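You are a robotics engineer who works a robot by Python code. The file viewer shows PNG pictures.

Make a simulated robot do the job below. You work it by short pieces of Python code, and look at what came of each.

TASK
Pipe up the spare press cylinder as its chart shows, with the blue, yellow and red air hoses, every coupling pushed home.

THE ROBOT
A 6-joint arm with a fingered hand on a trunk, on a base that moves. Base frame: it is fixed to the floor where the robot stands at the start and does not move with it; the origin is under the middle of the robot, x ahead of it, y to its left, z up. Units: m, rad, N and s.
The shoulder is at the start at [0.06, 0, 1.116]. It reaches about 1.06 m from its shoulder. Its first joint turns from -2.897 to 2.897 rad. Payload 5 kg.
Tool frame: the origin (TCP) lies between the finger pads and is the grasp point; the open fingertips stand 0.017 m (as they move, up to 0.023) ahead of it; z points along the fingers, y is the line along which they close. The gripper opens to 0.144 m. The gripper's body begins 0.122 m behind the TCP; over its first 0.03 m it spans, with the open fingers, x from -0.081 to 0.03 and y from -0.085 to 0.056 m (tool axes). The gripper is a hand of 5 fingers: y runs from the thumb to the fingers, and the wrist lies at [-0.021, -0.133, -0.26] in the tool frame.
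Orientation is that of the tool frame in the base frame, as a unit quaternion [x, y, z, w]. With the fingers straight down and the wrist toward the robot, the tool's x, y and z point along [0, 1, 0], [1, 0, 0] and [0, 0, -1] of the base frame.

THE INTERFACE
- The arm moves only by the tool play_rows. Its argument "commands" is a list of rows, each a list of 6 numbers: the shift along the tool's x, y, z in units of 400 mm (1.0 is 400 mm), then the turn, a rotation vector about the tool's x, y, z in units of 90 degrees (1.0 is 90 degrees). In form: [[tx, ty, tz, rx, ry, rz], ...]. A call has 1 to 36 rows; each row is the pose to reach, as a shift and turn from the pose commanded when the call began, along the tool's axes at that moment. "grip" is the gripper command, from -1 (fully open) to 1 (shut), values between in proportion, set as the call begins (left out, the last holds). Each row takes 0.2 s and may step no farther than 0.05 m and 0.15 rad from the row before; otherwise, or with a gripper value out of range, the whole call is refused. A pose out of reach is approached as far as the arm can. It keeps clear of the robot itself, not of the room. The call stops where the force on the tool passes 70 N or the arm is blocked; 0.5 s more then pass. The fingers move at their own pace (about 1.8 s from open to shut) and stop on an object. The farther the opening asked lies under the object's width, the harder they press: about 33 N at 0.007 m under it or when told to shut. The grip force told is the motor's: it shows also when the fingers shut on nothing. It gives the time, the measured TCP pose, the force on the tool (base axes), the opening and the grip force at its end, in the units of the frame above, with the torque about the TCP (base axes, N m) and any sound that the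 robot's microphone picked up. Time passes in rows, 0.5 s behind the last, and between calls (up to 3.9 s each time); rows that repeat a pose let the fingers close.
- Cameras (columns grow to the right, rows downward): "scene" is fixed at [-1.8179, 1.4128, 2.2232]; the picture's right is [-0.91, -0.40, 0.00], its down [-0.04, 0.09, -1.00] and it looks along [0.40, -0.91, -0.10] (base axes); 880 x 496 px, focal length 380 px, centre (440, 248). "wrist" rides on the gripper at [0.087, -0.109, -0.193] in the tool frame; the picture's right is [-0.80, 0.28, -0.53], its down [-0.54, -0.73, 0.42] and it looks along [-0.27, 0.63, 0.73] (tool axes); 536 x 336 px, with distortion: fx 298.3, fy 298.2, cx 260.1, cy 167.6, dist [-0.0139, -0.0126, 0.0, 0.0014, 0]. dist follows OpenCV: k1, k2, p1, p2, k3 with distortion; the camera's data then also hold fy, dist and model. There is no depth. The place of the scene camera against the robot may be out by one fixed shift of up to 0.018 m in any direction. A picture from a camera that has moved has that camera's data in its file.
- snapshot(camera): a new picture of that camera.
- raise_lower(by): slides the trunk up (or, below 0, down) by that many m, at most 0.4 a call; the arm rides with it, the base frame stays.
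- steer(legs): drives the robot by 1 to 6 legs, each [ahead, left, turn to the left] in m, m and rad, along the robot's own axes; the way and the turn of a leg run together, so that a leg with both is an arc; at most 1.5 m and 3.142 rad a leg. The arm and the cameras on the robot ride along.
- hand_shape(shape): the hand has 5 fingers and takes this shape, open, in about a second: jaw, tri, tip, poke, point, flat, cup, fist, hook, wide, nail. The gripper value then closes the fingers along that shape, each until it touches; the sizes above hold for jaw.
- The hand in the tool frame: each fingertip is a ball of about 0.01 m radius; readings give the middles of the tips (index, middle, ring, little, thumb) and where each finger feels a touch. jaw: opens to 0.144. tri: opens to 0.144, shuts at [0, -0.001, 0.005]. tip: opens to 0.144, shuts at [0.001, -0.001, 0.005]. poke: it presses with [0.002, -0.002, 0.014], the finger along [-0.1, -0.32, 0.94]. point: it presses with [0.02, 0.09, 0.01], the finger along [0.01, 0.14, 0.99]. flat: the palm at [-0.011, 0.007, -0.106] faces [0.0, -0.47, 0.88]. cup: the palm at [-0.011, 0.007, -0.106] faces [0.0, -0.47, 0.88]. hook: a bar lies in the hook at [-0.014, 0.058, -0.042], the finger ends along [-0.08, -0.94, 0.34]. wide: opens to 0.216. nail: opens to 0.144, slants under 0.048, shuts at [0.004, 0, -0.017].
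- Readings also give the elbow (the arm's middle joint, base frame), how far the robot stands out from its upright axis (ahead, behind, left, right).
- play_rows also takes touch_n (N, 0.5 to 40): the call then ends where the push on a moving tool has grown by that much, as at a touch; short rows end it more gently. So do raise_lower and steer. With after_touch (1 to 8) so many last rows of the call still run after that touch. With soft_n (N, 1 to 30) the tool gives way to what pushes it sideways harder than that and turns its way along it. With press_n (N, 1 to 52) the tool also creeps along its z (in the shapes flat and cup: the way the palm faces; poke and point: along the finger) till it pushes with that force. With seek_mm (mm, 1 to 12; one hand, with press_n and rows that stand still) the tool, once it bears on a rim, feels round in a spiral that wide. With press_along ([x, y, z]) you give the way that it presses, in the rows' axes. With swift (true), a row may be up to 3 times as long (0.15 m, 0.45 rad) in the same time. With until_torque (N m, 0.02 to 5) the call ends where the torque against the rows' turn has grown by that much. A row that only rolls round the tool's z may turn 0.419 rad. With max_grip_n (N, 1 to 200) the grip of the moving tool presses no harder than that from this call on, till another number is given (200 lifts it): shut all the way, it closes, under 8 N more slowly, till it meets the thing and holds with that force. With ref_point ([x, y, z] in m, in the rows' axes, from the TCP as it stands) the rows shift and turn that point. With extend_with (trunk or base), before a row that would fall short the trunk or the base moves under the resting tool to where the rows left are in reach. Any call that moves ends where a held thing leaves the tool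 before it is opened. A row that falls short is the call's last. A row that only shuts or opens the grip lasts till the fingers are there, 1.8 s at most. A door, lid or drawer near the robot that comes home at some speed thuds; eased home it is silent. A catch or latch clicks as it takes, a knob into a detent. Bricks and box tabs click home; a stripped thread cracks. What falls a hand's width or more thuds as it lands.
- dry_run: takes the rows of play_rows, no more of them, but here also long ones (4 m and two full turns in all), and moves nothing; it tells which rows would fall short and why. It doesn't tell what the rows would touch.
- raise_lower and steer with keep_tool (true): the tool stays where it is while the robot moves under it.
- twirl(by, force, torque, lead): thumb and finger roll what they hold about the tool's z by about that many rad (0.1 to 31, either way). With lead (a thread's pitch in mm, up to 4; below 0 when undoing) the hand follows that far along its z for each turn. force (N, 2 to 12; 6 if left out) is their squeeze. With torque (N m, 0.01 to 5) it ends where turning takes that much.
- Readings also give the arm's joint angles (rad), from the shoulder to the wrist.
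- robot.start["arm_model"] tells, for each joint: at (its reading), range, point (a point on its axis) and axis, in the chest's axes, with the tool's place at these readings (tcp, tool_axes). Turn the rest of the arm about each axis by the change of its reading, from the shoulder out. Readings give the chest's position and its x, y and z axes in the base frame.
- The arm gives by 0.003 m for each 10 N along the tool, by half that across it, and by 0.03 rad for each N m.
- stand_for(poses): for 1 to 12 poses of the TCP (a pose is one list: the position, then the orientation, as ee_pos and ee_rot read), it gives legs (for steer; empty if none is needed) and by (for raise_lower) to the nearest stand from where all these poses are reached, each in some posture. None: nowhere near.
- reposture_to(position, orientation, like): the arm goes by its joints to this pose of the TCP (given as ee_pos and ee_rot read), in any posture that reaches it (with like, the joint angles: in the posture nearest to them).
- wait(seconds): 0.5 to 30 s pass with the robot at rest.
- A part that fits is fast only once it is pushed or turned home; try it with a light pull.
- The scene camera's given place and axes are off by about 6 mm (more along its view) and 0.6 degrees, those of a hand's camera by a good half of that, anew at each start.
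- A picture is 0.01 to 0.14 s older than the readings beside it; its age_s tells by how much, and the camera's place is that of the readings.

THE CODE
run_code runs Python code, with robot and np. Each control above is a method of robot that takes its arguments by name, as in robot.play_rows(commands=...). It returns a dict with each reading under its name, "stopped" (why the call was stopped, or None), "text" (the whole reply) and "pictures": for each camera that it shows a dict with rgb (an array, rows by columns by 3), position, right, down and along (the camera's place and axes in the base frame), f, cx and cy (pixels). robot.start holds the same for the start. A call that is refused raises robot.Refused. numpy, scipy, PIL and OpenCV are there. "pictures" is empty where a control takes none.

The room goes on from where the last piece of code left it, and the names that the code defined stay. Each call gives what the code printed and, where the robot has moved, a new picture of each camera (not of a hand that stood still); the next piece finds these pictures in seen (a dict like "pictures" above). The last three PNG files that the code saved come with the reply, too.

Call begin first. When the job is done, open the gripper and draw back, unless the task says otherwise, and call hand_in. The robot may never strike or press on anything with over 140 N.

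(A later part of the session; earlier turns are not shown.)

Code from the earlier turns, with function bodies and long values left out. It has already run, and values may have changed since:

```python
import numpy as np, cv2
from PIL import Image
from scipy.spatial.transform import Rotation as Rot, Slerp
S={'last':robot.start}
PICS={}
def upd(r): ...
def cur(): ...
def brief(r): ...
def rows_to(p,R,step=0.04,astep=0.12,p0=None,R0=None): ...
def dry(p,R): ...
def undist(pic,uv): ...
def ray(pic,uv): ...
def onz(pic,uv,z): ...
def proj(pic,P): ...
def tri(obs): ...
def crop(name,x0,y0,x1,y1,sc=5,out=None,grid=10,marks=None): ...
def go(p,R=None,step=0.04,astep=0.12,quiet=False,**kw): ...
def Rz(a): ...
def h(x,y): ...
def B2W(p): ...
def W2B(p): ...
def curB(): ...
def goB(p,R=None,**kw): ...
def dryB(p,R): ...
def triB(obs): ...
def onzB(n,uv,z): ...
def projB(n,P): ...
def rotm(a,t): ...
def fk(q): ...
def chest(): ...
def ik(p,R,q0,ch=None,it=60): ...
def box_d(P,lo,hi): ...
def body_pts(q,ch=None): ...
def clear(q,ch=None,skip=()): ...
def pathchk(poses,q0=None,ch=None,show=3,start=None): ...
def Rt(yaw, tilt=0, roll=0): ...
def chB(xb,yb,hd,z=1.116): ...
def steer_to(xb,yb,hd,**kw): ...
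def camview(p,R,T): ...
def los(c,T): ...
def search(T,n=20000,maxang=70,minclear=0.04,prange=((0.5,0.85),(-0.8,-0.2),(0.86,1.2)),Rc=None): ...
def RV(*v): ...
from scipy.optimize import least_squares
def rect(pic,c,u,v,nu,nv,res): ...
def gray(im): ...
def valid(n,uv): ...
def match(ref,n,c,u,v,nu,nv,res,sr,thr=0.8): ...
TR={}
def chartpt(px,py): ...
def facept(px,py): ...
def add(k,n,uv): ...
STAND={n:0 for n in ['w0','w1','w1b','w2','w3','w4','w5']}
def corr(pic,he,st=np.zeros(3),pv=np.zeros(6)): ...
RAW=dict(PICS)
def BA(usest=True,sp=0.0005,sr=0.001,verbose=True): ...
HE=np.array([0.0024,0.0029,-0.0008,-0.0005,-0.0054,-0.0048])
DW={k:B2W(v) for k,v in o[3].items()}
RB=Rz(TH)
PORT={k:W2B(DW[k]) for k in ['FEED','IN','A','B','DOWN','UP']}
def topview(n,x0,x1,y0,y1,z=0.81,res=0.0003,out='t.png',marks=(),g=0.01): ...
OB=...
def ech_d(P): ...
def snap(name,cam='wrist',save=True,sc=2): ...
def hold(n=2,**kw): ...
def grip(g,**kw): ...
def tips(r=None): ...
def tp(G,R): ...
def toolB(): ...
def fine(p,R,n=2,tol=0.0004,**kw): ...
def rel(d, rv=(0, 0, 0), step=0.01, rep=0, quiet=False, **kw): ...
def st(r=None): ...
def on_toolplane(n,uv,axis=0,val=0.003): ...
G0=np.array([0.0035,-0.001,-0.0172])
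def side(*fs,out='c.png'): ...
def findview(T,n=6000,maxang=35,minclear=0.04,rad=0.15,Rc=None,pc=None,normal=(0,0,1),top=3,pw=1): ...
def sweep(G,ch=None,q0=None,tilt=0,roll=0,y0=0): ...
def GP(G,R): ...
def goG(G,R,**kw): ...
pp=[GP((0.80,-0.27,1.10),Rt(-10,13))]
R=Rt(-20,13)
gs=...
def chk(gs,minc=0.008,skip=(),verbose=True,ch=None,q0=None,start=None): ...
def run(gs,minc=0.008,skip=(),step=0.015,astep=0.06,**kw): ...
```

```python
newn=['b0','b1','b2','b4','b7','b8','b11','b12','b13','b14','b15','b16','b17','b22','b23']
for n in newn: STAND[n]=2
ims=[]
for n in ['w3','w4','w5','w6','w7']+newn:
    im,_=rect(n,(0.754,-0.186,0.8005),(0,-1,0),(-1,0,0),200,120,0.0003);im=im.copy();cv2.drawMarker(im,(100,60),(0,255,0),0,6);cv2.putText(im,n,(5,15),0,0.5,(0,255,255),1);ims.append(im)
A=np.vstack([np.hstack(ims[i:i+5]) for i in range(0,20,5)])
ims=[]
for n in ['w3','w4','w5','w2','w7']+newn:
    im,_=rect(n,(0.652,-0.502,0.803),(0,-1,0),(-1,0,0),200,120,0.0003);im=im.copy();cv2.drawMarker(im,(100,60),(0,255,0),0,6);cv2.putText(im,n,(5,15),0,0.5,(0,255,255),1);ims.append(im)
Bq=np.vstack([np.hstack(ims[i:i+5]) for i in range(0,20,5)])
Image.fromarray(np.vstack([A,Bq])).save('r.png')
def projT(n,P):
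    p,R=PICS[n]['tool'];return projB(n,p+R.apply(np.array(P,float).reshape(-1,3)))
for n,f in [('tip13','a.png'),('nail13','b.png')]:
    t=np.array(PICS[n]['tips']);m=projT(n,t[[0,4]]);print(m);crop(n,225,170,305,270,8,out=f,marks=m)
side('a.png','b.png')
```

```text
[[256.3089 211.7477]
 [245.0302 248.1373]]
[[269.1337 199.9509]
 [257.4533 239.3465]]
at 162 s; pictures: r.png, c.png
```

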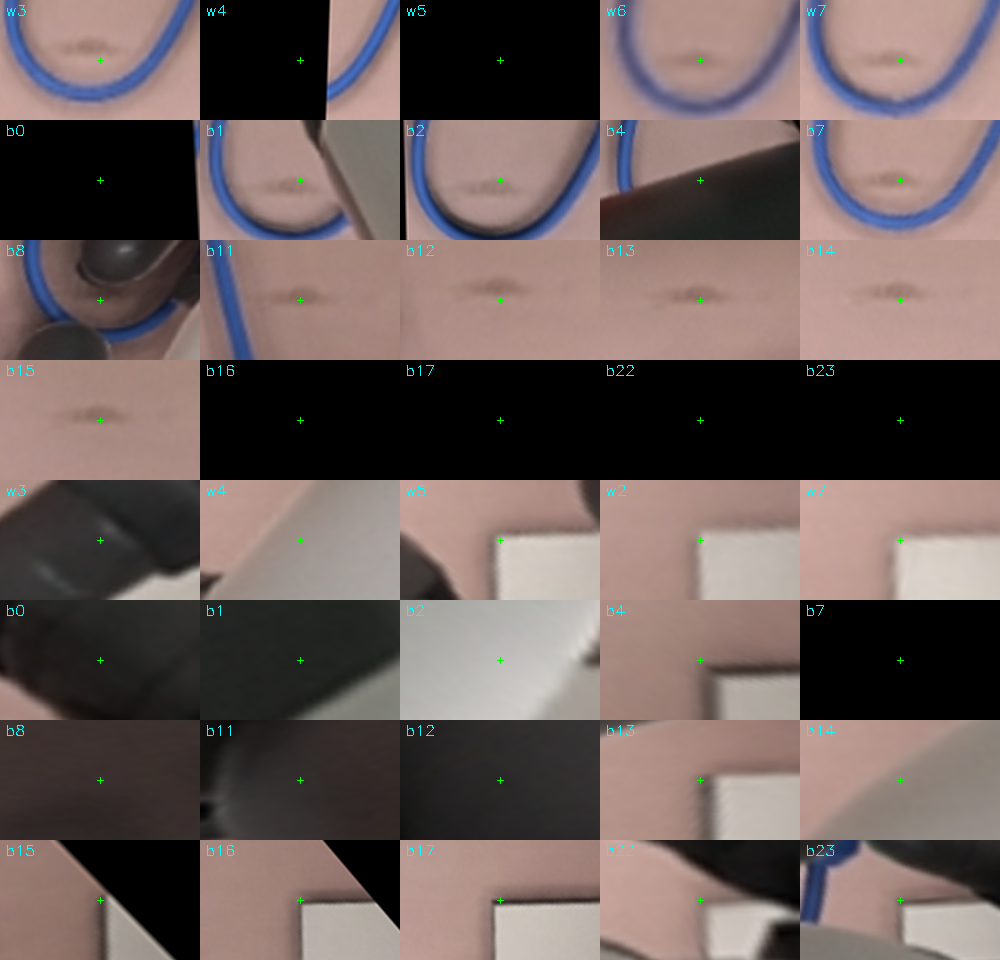

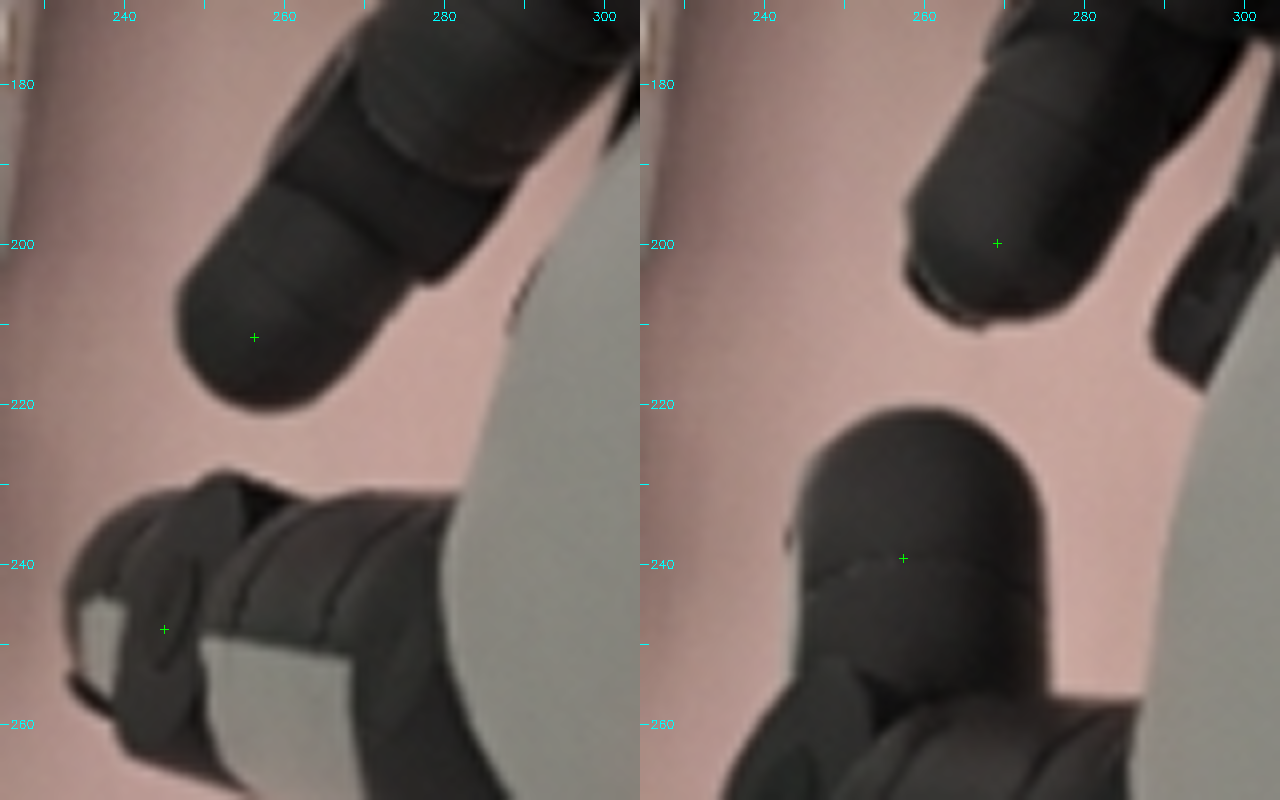

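```python
def from_rect(n,c,u,v,nu,nv,res,px,py): return projB(n,np.array(c)+(px-(nu-1)/2)*res*np.array(u)+(py-(nv-1)/2)*res*np.array(v))[0]
c=(0.754,-0.186,0.8005)
for n,px,py in [('w3',91,47),('w6',97,60),('w7',93,59),('b1',93,67),('b2',91,68),('b7',97,59),('b11',99,57),('b12',97,48),('b13',100,54),('b14',96,52),('b15',94,54)]:
    add('stain',n,from_rect(n,c,(0,-1,0),(-1,0,0),200,120,0.0003,px,py))
c=(0.652,-0.502,0.803)
for n,px,py in [('b4',118,74),('b13',116,54),('b15',106,58),('b16',103,63),('b17',96,62),('b23',103,63),('b22',107,63),('w5',98,54),('w7',97,58),('w2',100,51)]:
    add('stand',n,from_rect(n,c,(0,-1,0),(-1,0,0),200,120,0.0003,px,py))
# chart tracks in the new views
HM=np.zeros((336,536),np.uint8);cv2.fillPoly(HM,[np.array([(222,262),(238,215),(262,150),(330,90),(350,66),(400,66),(536,115),(536,336),(465,336),(420,255),(320,332),(228,300)])],1)
for k in [k for k in TR if k[0]=='c' and k in DW]:
    c=W2B(DW[k]);ref=max(TR[k],key=lambda n:(lambda d:-d[0]/np.linalg.norm(d)**2)(W2B(PICS[n]['position'])-c))
    # centre the patch on the reference observation
    o_,d_=ray(PICS[ref],TR[k][ref]);o_=W2B(o_);d_=W2B(d_);c=o_+d_*(0.8658-o_[0])/d_[0]
    for n in ['b7','b11','b12','b13','b14','b0']:
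        m=match(ref,n,c,(0,-1,0),(0,0,-1),50,26,0.001,8,0.85)
        if m is not None: TR[k][n]=m;print(k,n,end='; ')
for k in PORT:
    c=PORT[k];ref=[n for n in ['w4','w3','w9'] if n in TR[k]][0]
    o_,d_=ray(PICS[ref],TR[k][ref]);o_=W2B(o_);d_=W2B(d_);c=o_+d_*(0.772-o_[0])/d_[0]
    for n in ['b7']:
        m=match(ref,n,c,(0,-1,0),(0,0,-1),70,66,0.00036,20,0.75)
        if m is not None: TR[k][n]=m;print(k,n,end='; ')
FT=[('tip13',0,(258,209.5)),('tip13',4,(247.5,245.5)),('nail13',0,(270.5,197.5)),('nail13',4,(259.7,235.7))]
def BA2(sp=0.0006,sr=0.002,useft=True,usez=True):
    keys=[k for k,o in TR.items() if len(o)>1];ns=sorted({n for k in keys for n in TR[k]})
    P0=np.array([tri([(RAW[n],uv) for n,uv in TR[k].items()])[0] for k in keys])
    idx={n:[i for i,k in enumerate(keys) if n in TR[k]] for n in ns}
    obs={n:np.array([TR[keys[i]][n] for i in idx[n]]) for n in ns}
    wt={n:np.array([1/0.2 if keys[i][0] in 'cFIABDU' else 1/0.5 for i in idx[n]])[:,None] for n in ns}
    def un(x): return x[:6],x[6:6+6*len(ns)].reshape(-1,6),x[6+6*len(ns):].reshape(-1,3)
    def f(x):
        he,pv,P=un(x);res=[he[:3]/0.003,he[3:]/0.006,(pv/np.r_[[sp]*3,[sr]*3]).ravel()]
        for j,n in enumerate(ns): res.append(((proj(corr(RAW[n],he,pv=pv[j]),P[idx[n]])-obs[n])*wt[n]).ravel())
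        if useft:
            for n,i,uv in FT:
                p,R=PICS[n]['tool'];res.append((proj(corr(RAW[n],he),B2W(p+R.apply(PICS[n]['tips'][i])))[0]-uv)/1.0)
        if usez: res.append([(P[keys.index('stain'),2]-0.8003)/0.0007])
        return np.concatenate(res)
    s=least_squares(f,np.r_[HE,np.zeros(6*len(ns)),P0.ravel()],x_scale=1e-3,loss='soft_l1',f_scale=2)
    he,pv,P=un(s.x);cov=np.linalg.inv(s.jac.T@s.jac)
    print('\ncost',s.cost,len(s.fun),'he',he,'sd',np.sqrt(np.diag(cov))[:6],'pv rms',np.sqrt((pv**2).mean(0)))
    D={k:W2B(p) for k,p in zip(keys,P)}
    for k in list(PORT)+['stain','stand','btip1']: print(k,D[k])
    return he,dict(zip(ns,pv)),D
o1=BA2(useft=False,usez=False);o2=BA2()
```

```text
c2 b14; c2 b0; c3 b13; c3 b14; c3 b0; c8 b14; c9 b12; c9 b14; c10 b12; c10 b13; c10 b14; c13 b13; c13 b14; c13 b0; c14 b12; 
cost 36.806797034592165 476 he [ 0.0008  0.004   0.0006 -0.0013 -0.005  -0.0054] sd [0.0008 0.0007 0.0009 0.0014 0.0012 0.0012] pv rms [0.0003 0.0004 0.0003 0.0012 0.001  0.0007]
FEED [ 0.7708 -0.3628  0.8499]
IN [ 0.7707 -0.4476  0.8501]
A [ 0.7708 -0.4876  0.8498]
B [ 0.7709 -0.5281  0.8496]
DOWN [ 0.7701 -0.6076  0.8521]
UP [ 0.7707 -0.6874  0.8507]
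stain [ 0.7539 -0.1839  0.8006]
stand [ 0.6526 -0.5015  0.803 ]
btip1 [ 0.9406 -0.2256  0.8067]

cost 39.30622330298916 485 he [ 0.0008  0.0047  0.0006 -0.0007 -0.0053 -0.0051] sd [0.0004 0.0005 0.0006 0.0014 0.0011 0.0012] pv rms [0.0003 0.0004 0.0002 0.0013 0.001  0.0007]
FEED [ 0.7707 -0.3628  0.8494]
IN [ 0.7705 -0.4476  0.8496]
A [ 0.7707 -0.4876  0.8493]
B [ 0.7708 -0.5281  0.8491]
DOWN [ 0.7701 -0.6077  0.8514]
UP [ 0.7706 -0.6875  0.8501]
stain [ 0.7537 -0.1837  0.8002]
stand [ 0.6525 -0.5015  0.8024]
btip1 [ 0.9404 -0.2254  0.8064]
at 162 s; pictures: none, as the robot has not moved
```

```python
HE=o2[0];ZB=0.800;OB['bench']=([0.385,-1.35,0.74],[1.05,1.5,ZB])
for n in RAW:
    if 'dist' in RAW[n]: PICS[n]=corr(RAW[n],HE)
PORT={k:np.array([0.7706,y,0.850]) for k,y in dict(FEED=-0.3628,IN=-0.4476,A=-0.4877,B=-0.5279,DOWN=-0.6077,UP=-0.6876).items()}
for k in ('feed','valve','cyl'): OB[k][0][0]=0.771
# plug profile: s from the tip backward, radius
PROF=[(0,0.0018),(0.0015,0.0031),(0.006,0.0031),(0.007,0.0024),(0.008,0.0031),(0.0145,0.0031),(0.0146,0.0073),(0.0215,0.0073),(0.0216,0.007),(0.039,0.007),(0.043,0.003)]
def plug_outline(n,tip,ax,frame='B'):
    tip=np.array(tip,float);ax=np.array(ax,float);ax/=np.linalg.norm(ax)
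    if frame=='T':
        p,R=PICS[n]['tool'];tip=p+R.apply(tip);ax=R.apply(ax)
    c=W2B(PICS[n]['position']);v=tip-0.02*ax-c;e=np.cross(ax,v);e/=np.linalg.norm(e);f=np.cross(e,ax)
    L=[projB(n,[tip-s*ax+sg*r*e for s,r in PROF]) for sg in (1,-1)]
    if f@v>0:f=-f
    for s,r in [(0.0146,0.0073),(0.0216,0.007)]:
        L.append(projB(n,[tip-s*ax+r*(np.cos(a)*e+np.sin(a)*f) for a in np.linspace(0,np.pi,12)]))
    L.append(np.array([L[0][0],L[1][0]]))
    return L
def overlay(n,Ls,x0,y0,x1,y1,sc=10,out='c.png',gain=1.0,marks=()):
    im=cv2.resize(np.clip(255*(PICS[n]['rgb'][y0:y1,x0:x1]/255.)**(1/gain),0,255).astype(np.uint8),None,fx=sc,fy=sc,interpolation=cv2.INTER_CUBIC).copy()
    for L in Ls: cv2.polylines(im,[np.round((np.array(L)-[x0,y0]+0.5)*sc).astype(np.int32)],False,(0,255,0),1)
    for m in marks: cv2.drawMarker(im,tuple(int(v) for v in np.round((np.array(m)-[x0,y0]+0.5)*sc)),(255,0,255),0,11)
    for x in range((x0//10+1)*10,x1,10): X=int((x-x0+0.5)*sc);cv2.line(im,(X,0),(X,8),(0,255,255),1);cv2.putText(im,str(x),(X-12,20),0,0.4,(0,255,255),1)
    for y in range((y0//10+1)*10,y1,10): Y=int((y-y0+0.5)*sc);cv2.line(im,(0,Y),(8,Y),(0,255,255),1);cv2.putText(im,str(y),(10,Y+4),0,0.4,(0,255,255),1)
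    Image.fromarray(im).save(out)
topview('b16',0.60,0.67,-0.44,-0.36,z=0.807,res=0.0001,out='t.png')
tipT=on_toolplane('b23',h(451,406),1,-0.0012);rearT=on_toolplane('b23',h(556,455),1,-0.0012);print(tipT,rearT,np.linalg.norm(tipT-rearT))
tipT0=on_toolplane('b18',(227.5,202.5),1,-0.0015);rearT0=on_toolplane('b18',(280,226),1,-0.0015);print(tipT0,rearT0,np.linalg.norm(tipT0-rearT0))
p,R=PICS['b18']['tool'];print(p+R.apply(tipT0),p+R.apply(rearT0))
overlay('b23',plug_outline('b23',tipT,tipT-rearT,'T'),215,185,300,250,12,gain=1.6)
```

```text
[ 0.0317 -0.0012 -0.0039] [-0.0104 -0.0012 -0.014 ] 0.04338078276689514
[ 0.031  -0.0015 -0.0064] [-0.01   -0.0015 -0.0176] 0.042493336678619154
[ 0.6434 -0.4129  0.8077] [ 0.6434 -0.3705  0.8096]
at 162 s; pictures: t.png, c.png
```

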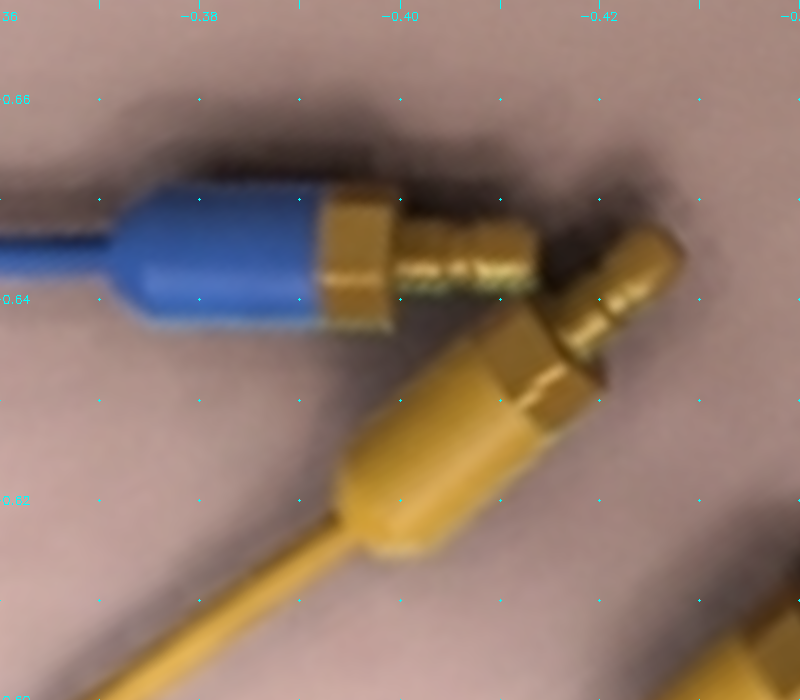

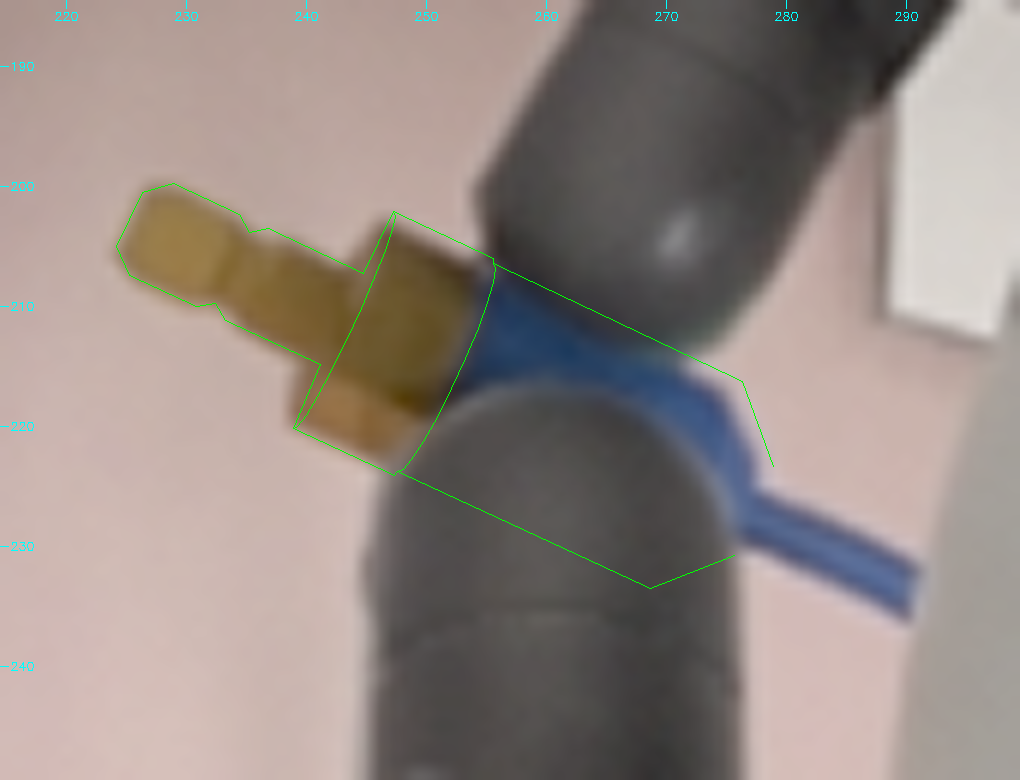

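```python
PROF=[(0,0.0018),(0.0015,0.0031),(0.006,0.0031),(0.007,0.0024),(0.008,0.0029),(0.014,0.0029),(0.0141,0.007),(0.021,0.007),(0.0211,0.0067),(0.0385,0.0067),(0.0425,0.003)]
IH={'tip':tipT,'ax':(tipT-rearT)/np.linalg.norm(tipT-rearT)}
def tipB():
    p,R=toolB();return p+R.apply(IH['tip']),R.apply(IH['ax'])
def Gfor(tipP,R): return np.array(tipP)-R.apply(IH['tip'])+R.apply(G0)
def finetip(P,R,n=3,tol=0.0005):
    for i in range(n):
        p0,R0=toolB();t0=p0+R0.apply(IH['tip']);e=np.array(P)-t0;rv=(R0.inv()*R).as_rotvec()
        if np.linalg.norm(rv)<0.012: rv*=0
        if np.linalg.norm(e)<tol and not rv.any(): break
        assert np.linalg.norm(e)<0.02
        d=R0.inv().apply(e)+IH['tip']-Rot.from_rotvec(rv).apply(IH['tip'])
        r=upd(robot.play_rows(commands=[list(np.r_[d/0.4,rv/(np.pi/2)])]*3))
    t,a=tipB();print('tip',t,'err mm',((t-P)*1000).round(1),'axis',a.round(3))
R=Rt(0,13.3);P=PORT['IN']
run([(Gfor(P+[-0.02,0,0.01],R),R),(Gfor(P+[-0.007,0,0],R),R)],step=0.008)
finetip(P+[-0.006,0,0],R)
snap('i1',save=False);overlay('i1',plug_outline('i1',IH['tip'],IH['ax'],'T'),195,165,300,260,9,gain=1.5,marks=projB('i1',P))
```

```text
ok  [ 0.72  -0.448  0.866] err 0.0000 dq 0.07 q4min 1.75 q6min 0.88 [-0.06  0.74  0.    1.78 -1.32  0.88  2.32] [(0.039, 'valve', 'h2'), (0.042, 'feed', 'h6'), (0.045, 'sol', 'h3')]
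ok  [ 0.733 -0.448  0.856] err 0.0000 dq 0.03 q4min 1.72 q6min 0.88 [-0.06  0.79  0.    1.72 -1.31  0.88  2.31] [(0.026, 'valve', 'h2'), (0.029, 'feed', 'h6'), (0.032, 'sol', 'h3')]
t 163.9 stop: None | G [ 0.7201 -0.449   0.8653] F [0.1 0.3 0.1] T [ 0.01 -0.02  0.  ] gap 0.0045 gf 13.2
    touch : [[0.0028, 0.0055, -0.0116], None, None, None, [0.0035, -0.0068, -0.0121]]
t 164.8 stop: None | G [ 0.733  -0.4474  0.8531] F [-0.7  0.2  0.8] T [-0.01 -0.02  0.02] gap 0.0045 gf 13.4
    touch : [[0.0023, 0.0047, -0.0114], None, None, None, [0.0024, -0.0073, -0.0114]]
tip [ 0.763 -0.447  0.85 ] err mm [-1.6  0.6 -0. ] axis [ 1.    -0.001  0.002]
at 167 s; pictures: scene, wrist, c.png
```

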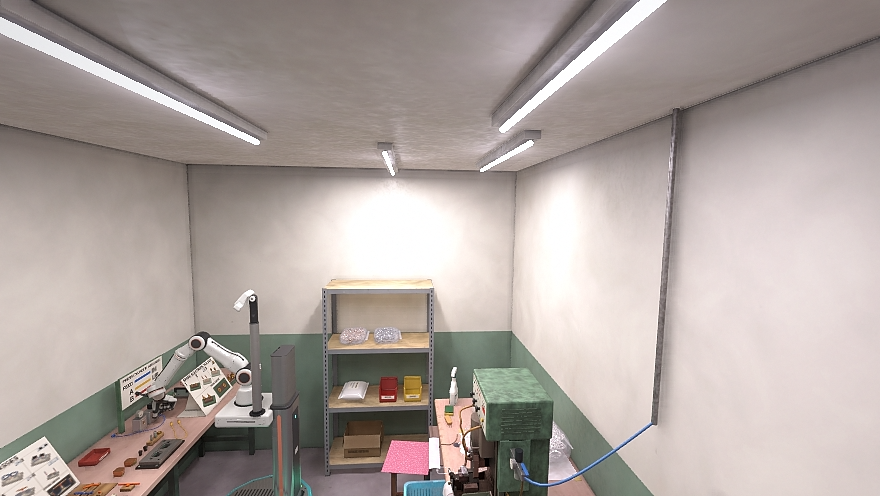

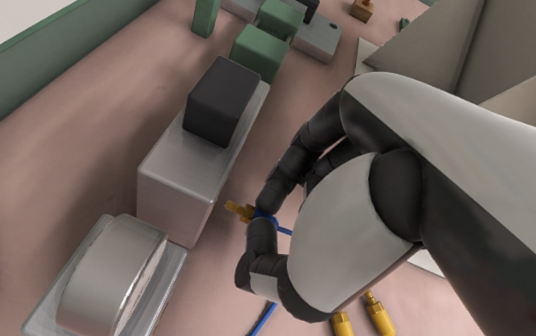

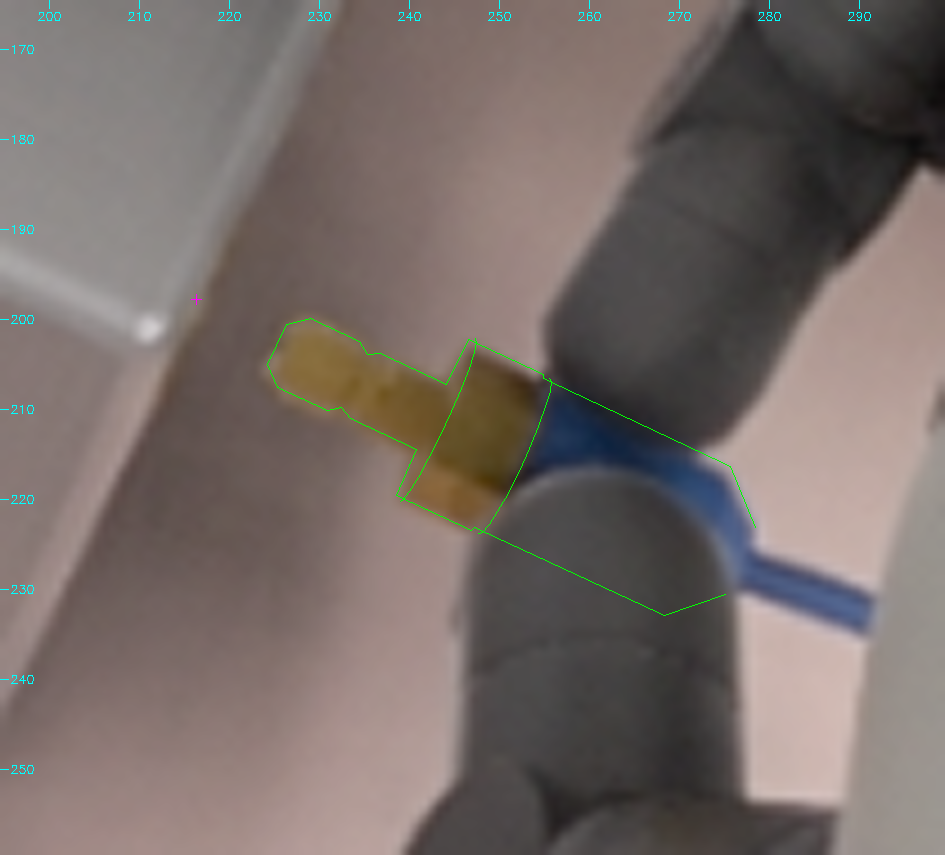

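```python
def look(n,port,f='c.png',sc=8):
    snap(n,save=False);overlay(n,plug_outline(n,IH['tip'],IH['ax'],'T'),200,170,295,255,sc,out=f,gain=1.5,marks=projB(n,PORT[port]));p,R=PICS[n]['tool'];print('tip-port mm',((p+R.apply(IH['tip'])-PORT[port])*1000).round(1))
r=rel((0.016,-0.0005,0),step=0.0015,touch_n=2.5);look('i2','IN')
```

```text
t 169.6 stop: stopped in row 9: the force on the tool changed by as much as was asked; the commanded pose now lies on the row's line, as far along as the tool got | G [ 0.7429 -0.4468  0.8555] F [-0.8 -0.2 -0.4] T [ 0.03  0.01 -0.01] gap 0.0039 gf 19.3
    touch : [[0.0017, 0.0053, -0.0108], None, None, None, [0.001, -0.0065, -0.0099]]
    stopped in row 9 : the force on the tool changed by as much as was asked; the commanded pose now lies on the row's line, as far along as the tool got
tip-port mm [5.1 0.2 0.9]
at 170 s; pictures: scene, wrist, c.png
```

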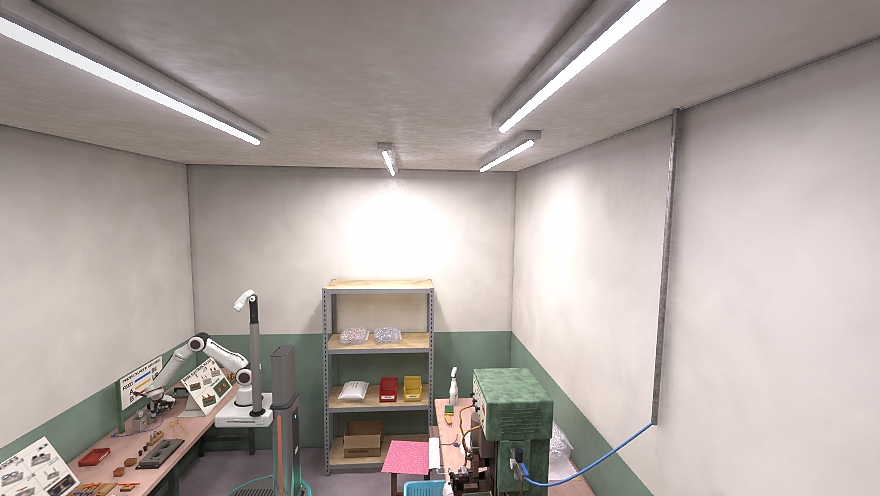

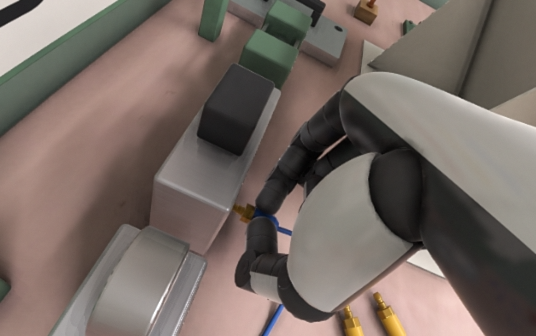

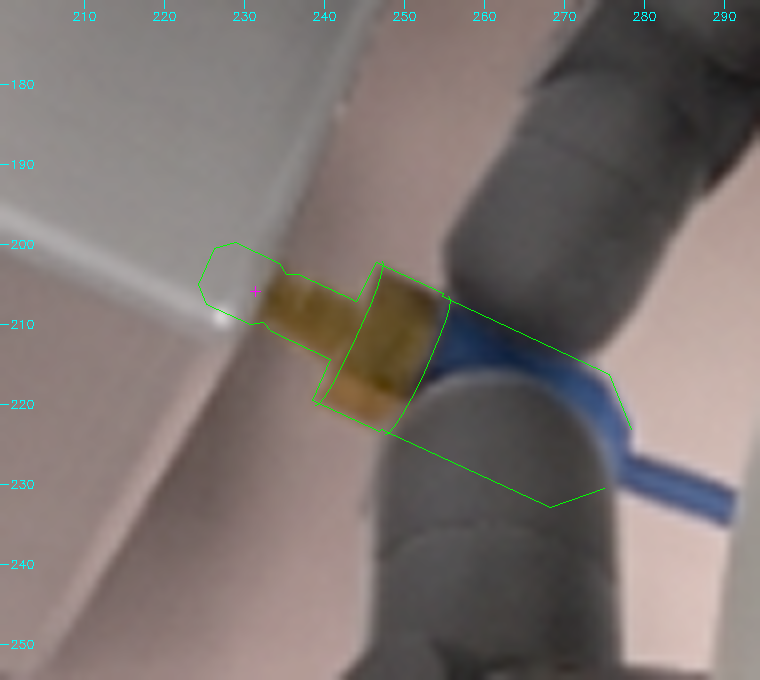

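```python
def push(F,n=6,**kw):
    r=hold(n,press_n=F,press_along=list(curB()[1].inv().apply([1,0,0])),**kw);st(r);return r
r=push(6);look('i3','IN','a.png',7)
r=push(12);look('i4','IN','b.png',7);side('a.png','b.png')
```

```text
t 170.9 stop: None | G [ 0.7457 -0.4489  0.8555] F [-5.1 -1.2  0.8] T [ 0.05 -0.1  -0.02] gap 0.0035 gf 29.9
    mean force : [-2.9, -2.81, 0.16]
    touch : [[0.0022, 0.005, -0.0106], None, None, None, [0.0025, -0.0077, -0.0096]]
tip-port mm [ 6.7 -0.8  0.1]
t 172.6 stop: None | G [ 0.7516 -0.4478  0.856 ] F [-9.  -1.2  2.6] T [ 0.   -0.16  0.  ] gap 0.0033 gf 29.8
    mean force : [-6.26, -4.79, 0.9]
    touch : [[0.0013, 0.0054, -0.0096], None, None, None, [-0.0007, -0.0076, -0.01]]
tip-port mm [10.3  0.1 -0.1]
at 173 s; pictures: scene, wrist, c.png
```

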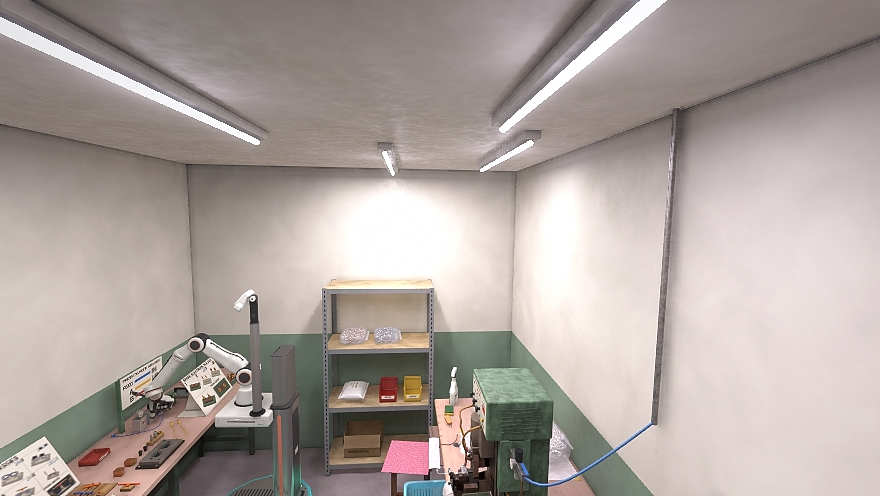

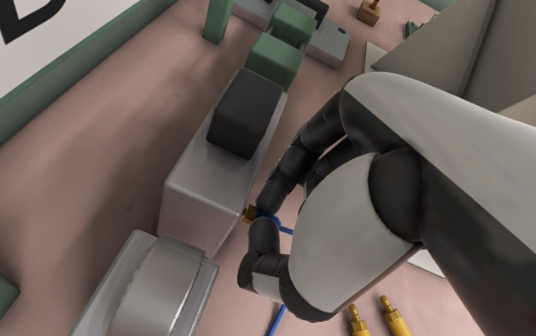

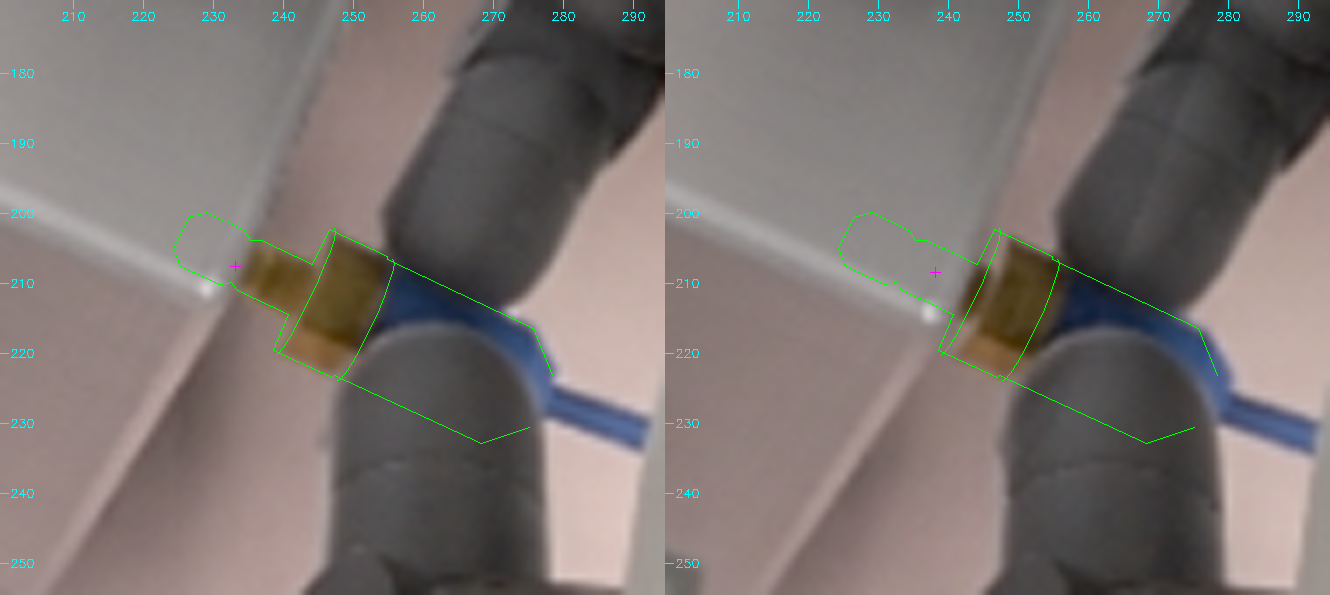

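```python
r=push(18,8);print(r['text'][-300:]);look('i5','IN','c.png',9)
```

```text
t 174.3 stop: None | G [ 0.7523 -0.448   0.8566] F [-17.    0.4   3. ] T [-0.03 -0.2  -0.02] gap 0.0035 gf 30.2
    mean force : [-13.3, -7.78, 2.56]
    touch : [[0.0011, 0.0052, -0.0106], None, None, None, [-0.0002, -0.0069, -0.01]]
 about the tool's z of: [2.443, -1.047]
trunk travel left (down, up): [-0.582, 0.008]
robot x, y, heading: [0.1915, -0.2708, 0.458]
stands out: [0.765, 0.319, 0.319, 0.319]
chest position: [0.1914, -0.2689, 1.1723]
chest axes: [[0.8975, 0.441, -0.0002], [-0.441, 0.8975, -0.0004], [0.0, 0.0004, 1.0]]
tip-port mm [13.5 -0.9  0. ]
at 174 s; pictures: scene, wrist, c.png
```

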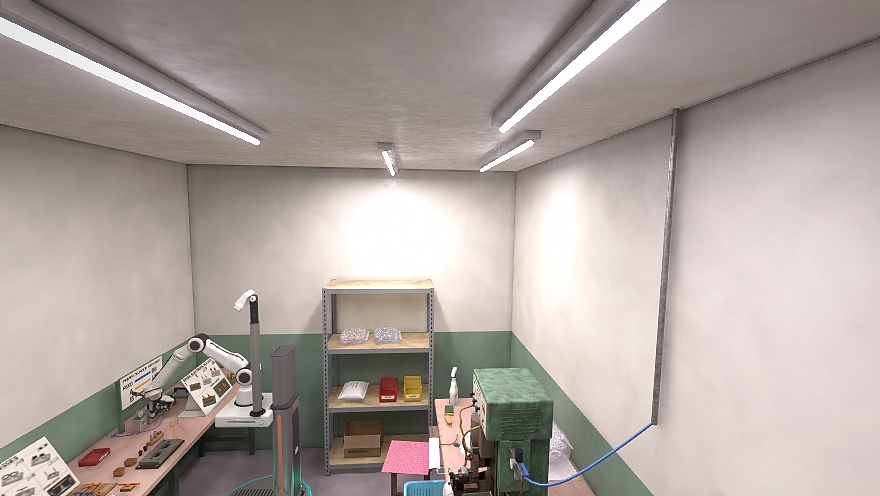

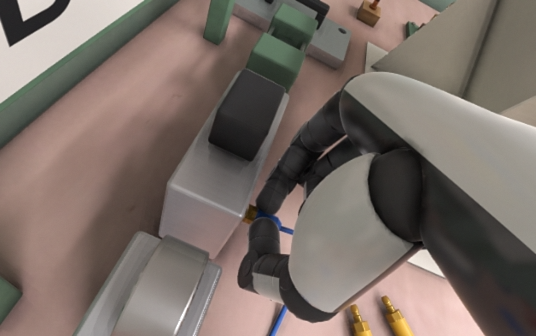

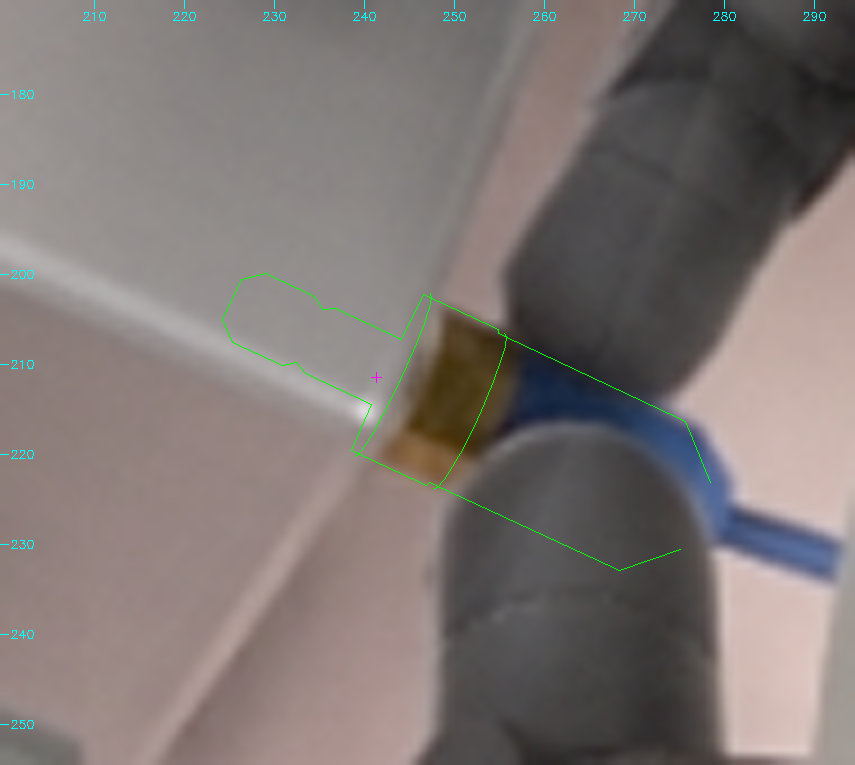

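```python
r=push(25,8);look('i6','IN','c.png',9)
```

```text
t 176.1 stop: None | G [ 0.7573 -0.4494  0.857 ] F [-23.8   0.3   4.6] T [ 0.03 -0.31 -0.04] gap 0.0039 gf 29.5
    mean force : [-18.35, -9.19, 3.42]
    touch : [[0.001, 0.0051, -0.0101], None, None, None, [-0.001, -0.0072, -0.0107]]
    heard : snap
tip-port mm [18.1 -1.5 -0.2]
at 176 s; pictures: scene, wrist, c.png
```

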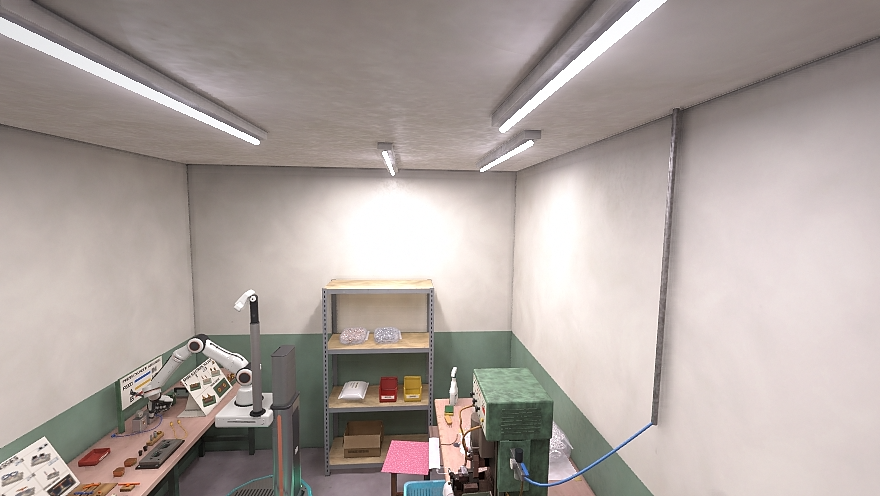

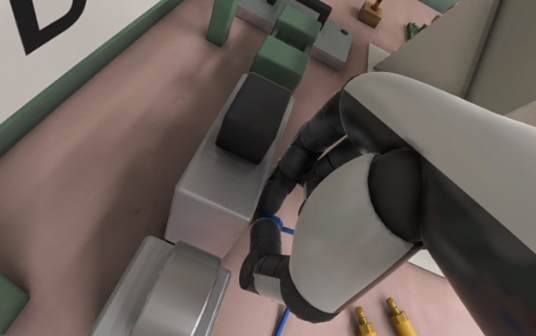

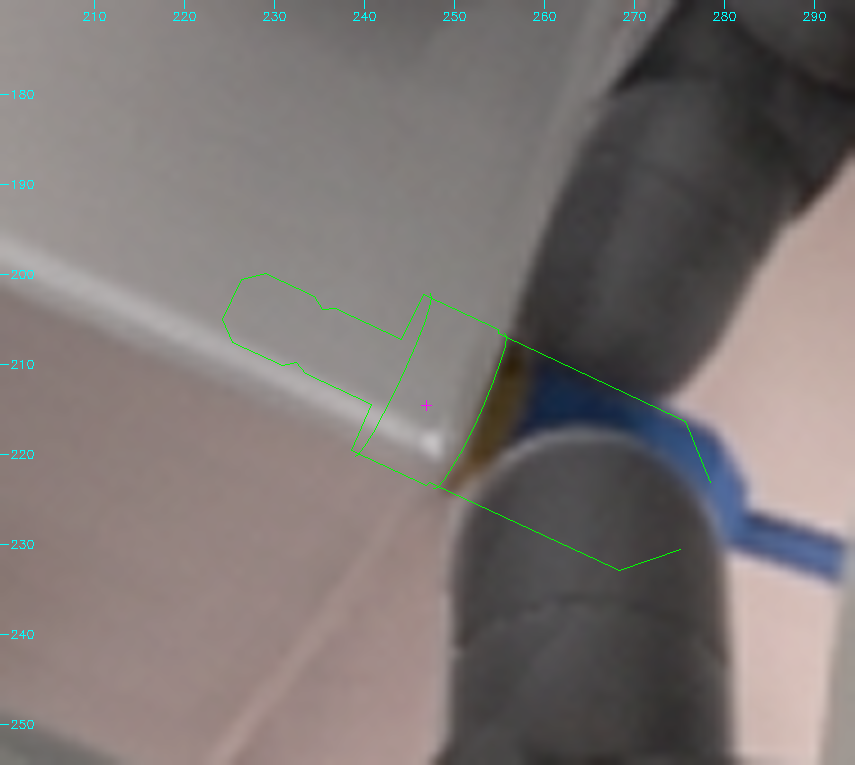

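```python
def tug(F=5):
    for i in range(14):
        fx=W2B(S['last'].get('mean force') or S['last']['wrist_force'])[0]
        if fx>F-1: break
        r=rel((-float(np.clip((F-fx)*0.00022,0.0007,0.004)),0,0),rep=2,quiet=True)
        p,R=curB();print('Fx %.1f'%W2B(r.get('mean force') or r['wrist_force'])[0],'G',(p+R.apply(G0)).round(4),r['stopped'],r.get('heard'))
        if r['stopped']: break
tug(5);look('i7','IN','c.png',9)
```

```text
Fx -16.9 G [ 0.7572 -0.4493  0.8571] None None
Fx -9.9 G [ 0.757  -0.4493  0.8573] None None
Fx -1.3 G [ 0.7573 -0.4467  0.8575] None None
Fx 2.2 G [ 0.757  -0.4466  0.8575] None None
Fx 4.9 G [ 0.7567 -0.4467  0.8575] None None
tip-port mm [16.6  0.8  0.1]
at 180 s; pictures: scene, wrist, c.png
```

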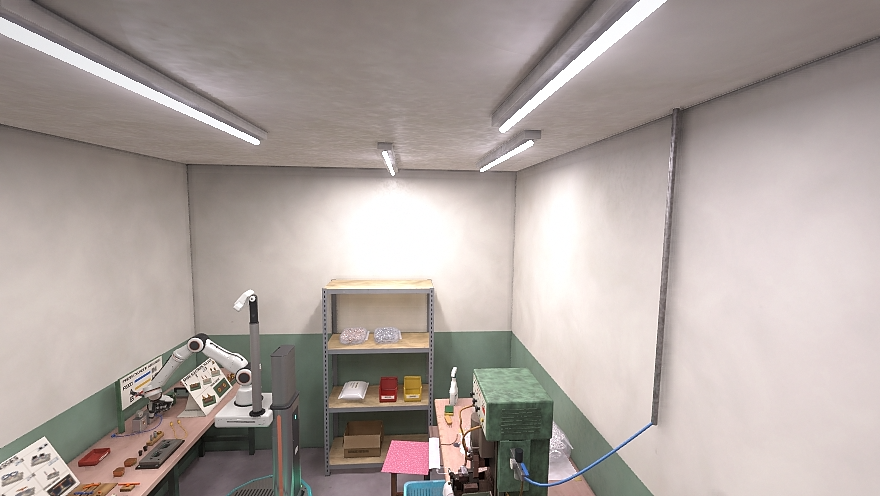

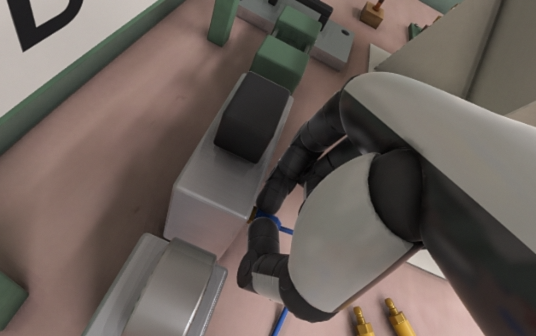

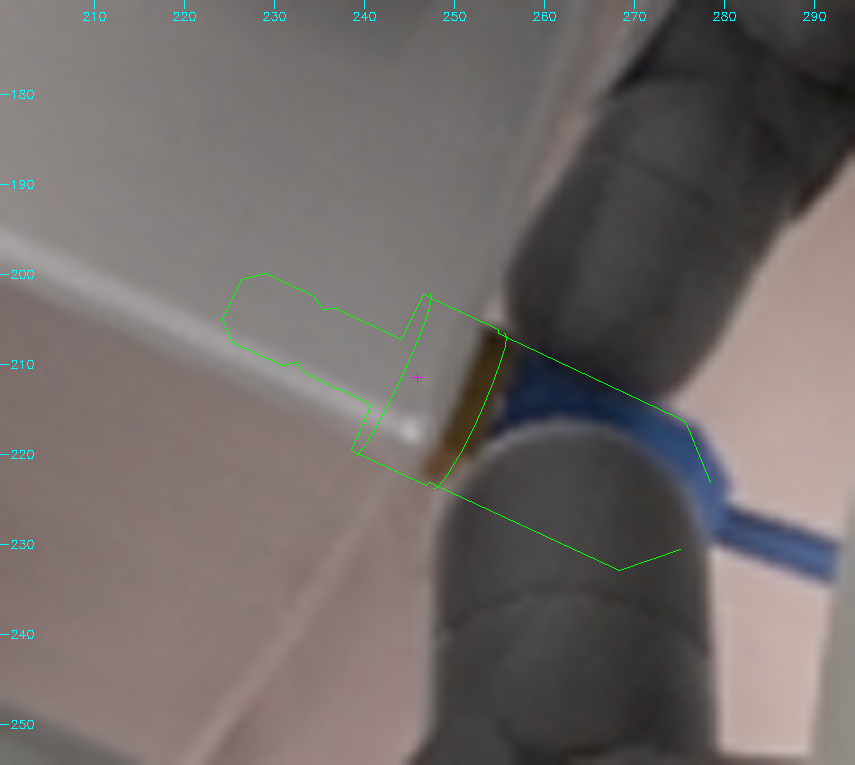

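```python
r=rel((0.001,0,0),rep=1)
r=grip(0.68);tips()
r=rel((-0.004,0,0.03),step=0.005,touch_n=4)
r=rel((-0.03,0,0.06),step=0.015)
V=findview([(0.87,-0.26,0.807),(0.70,-0.33,0.807),(0.76,-0.447,0.85)],n=12000,maxang=35,Rc=Rt(40),pc=(0.72,-0.34,1.0),rad=0.1)
def GV(v): return (v[0]+v[1].apply(G0),v[1])
run([GV(V[0])],minc=0.02,step=0.03,astep=0.08)
snap('b24');topview('b24',0.55,0.96,-0.55,-0.1,z=0.806,res=0.0005,g=0.02);
```

```text
t 180.1 stop: None | G [ 0.7564 -0.4477  0.8573] F [ 2.8 -0.9  0.5] T [ 0.03 -0.04 -0.03] gap 0.0034 gf 29.9
    touch : [[0.0006, 0.0053, -0.0101], None, None, None, [-0.0003, -0.0069, -0.01]]
gap 0.0243 gf 0.1 index [ 0.0027  0.0222 -0.0159] thumb [ 0.0029 -0.0232 -0.0184] mid [ 0.0028 -0.0005 -0.0171] {}
t 183.4 stop: None | G [ 0.7508 -0.4457  0.8863] F [ 0.2 -0.8 -0.5] T [-0.   -0.01  0.05] gap 0.0238 gf 0.1
t 184.9 stop: None | G [ 0.7216 -0.4458  0.9479] F [ 0.3 -0.5  0.1] T [-0.    0.01  0.  ] gap 0.0238 gf 0.2
2.31 [ 0.6365 -0.3308  0.9093] [18.  9. -8.] cam [ 0.68 -0.26  1.13] [[53.0, 55.0], [196.0, 178.0], [272.0, 79.0]] [-0.06  0.43  0.    1.99 -0.61  0.67  1.23] (0.081, 'echart', 'h11')
2.19 [ 0.6587 -0.3325  0.9273] [ 8. 19. -6.] cam [ 0.74 -0.23  1.12] [[43.0, 37.0], [183.0, 186.0], [269.0, 99.0]] [-0.13  0.56  0.    1.72 -0.76  1.06  1.03] (0.052, 'gauge', 'h3')
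2.11 [ 0.6327 -0.3274  0.9581] [ 21.   2. -25.] cam [ 0.68 -0.28  1.19] [[26.0, 135.0], [184.0, 195.0], [219.0, 89.0]] [-0.09  0.3   0.    2.04 -0.66  0.78  1.55] (0.096, 'echart', 'h12')
ok  [ 0.641 -0.333  0.926] err 0.0000 dq 0.08 q4min 1.82 q6min 0.67 [-0.06  0.43  0.    1.99 -0.61  0.67  1.23] [(0.041, 'echart', 'h11'), (0.057, 'gauge', 'h5'), (0.058, 'sol', 'h0')]
t 187.2 stop: None | G [ 0.6408 -0.335   0.9248] F [ 0.5 -0.6 -0.2] T [ 0.01  0.   -0.01] gap 0.0238 gf 0.1
at 187 s; pictures: scene, wrist, b24.png, t.png
```

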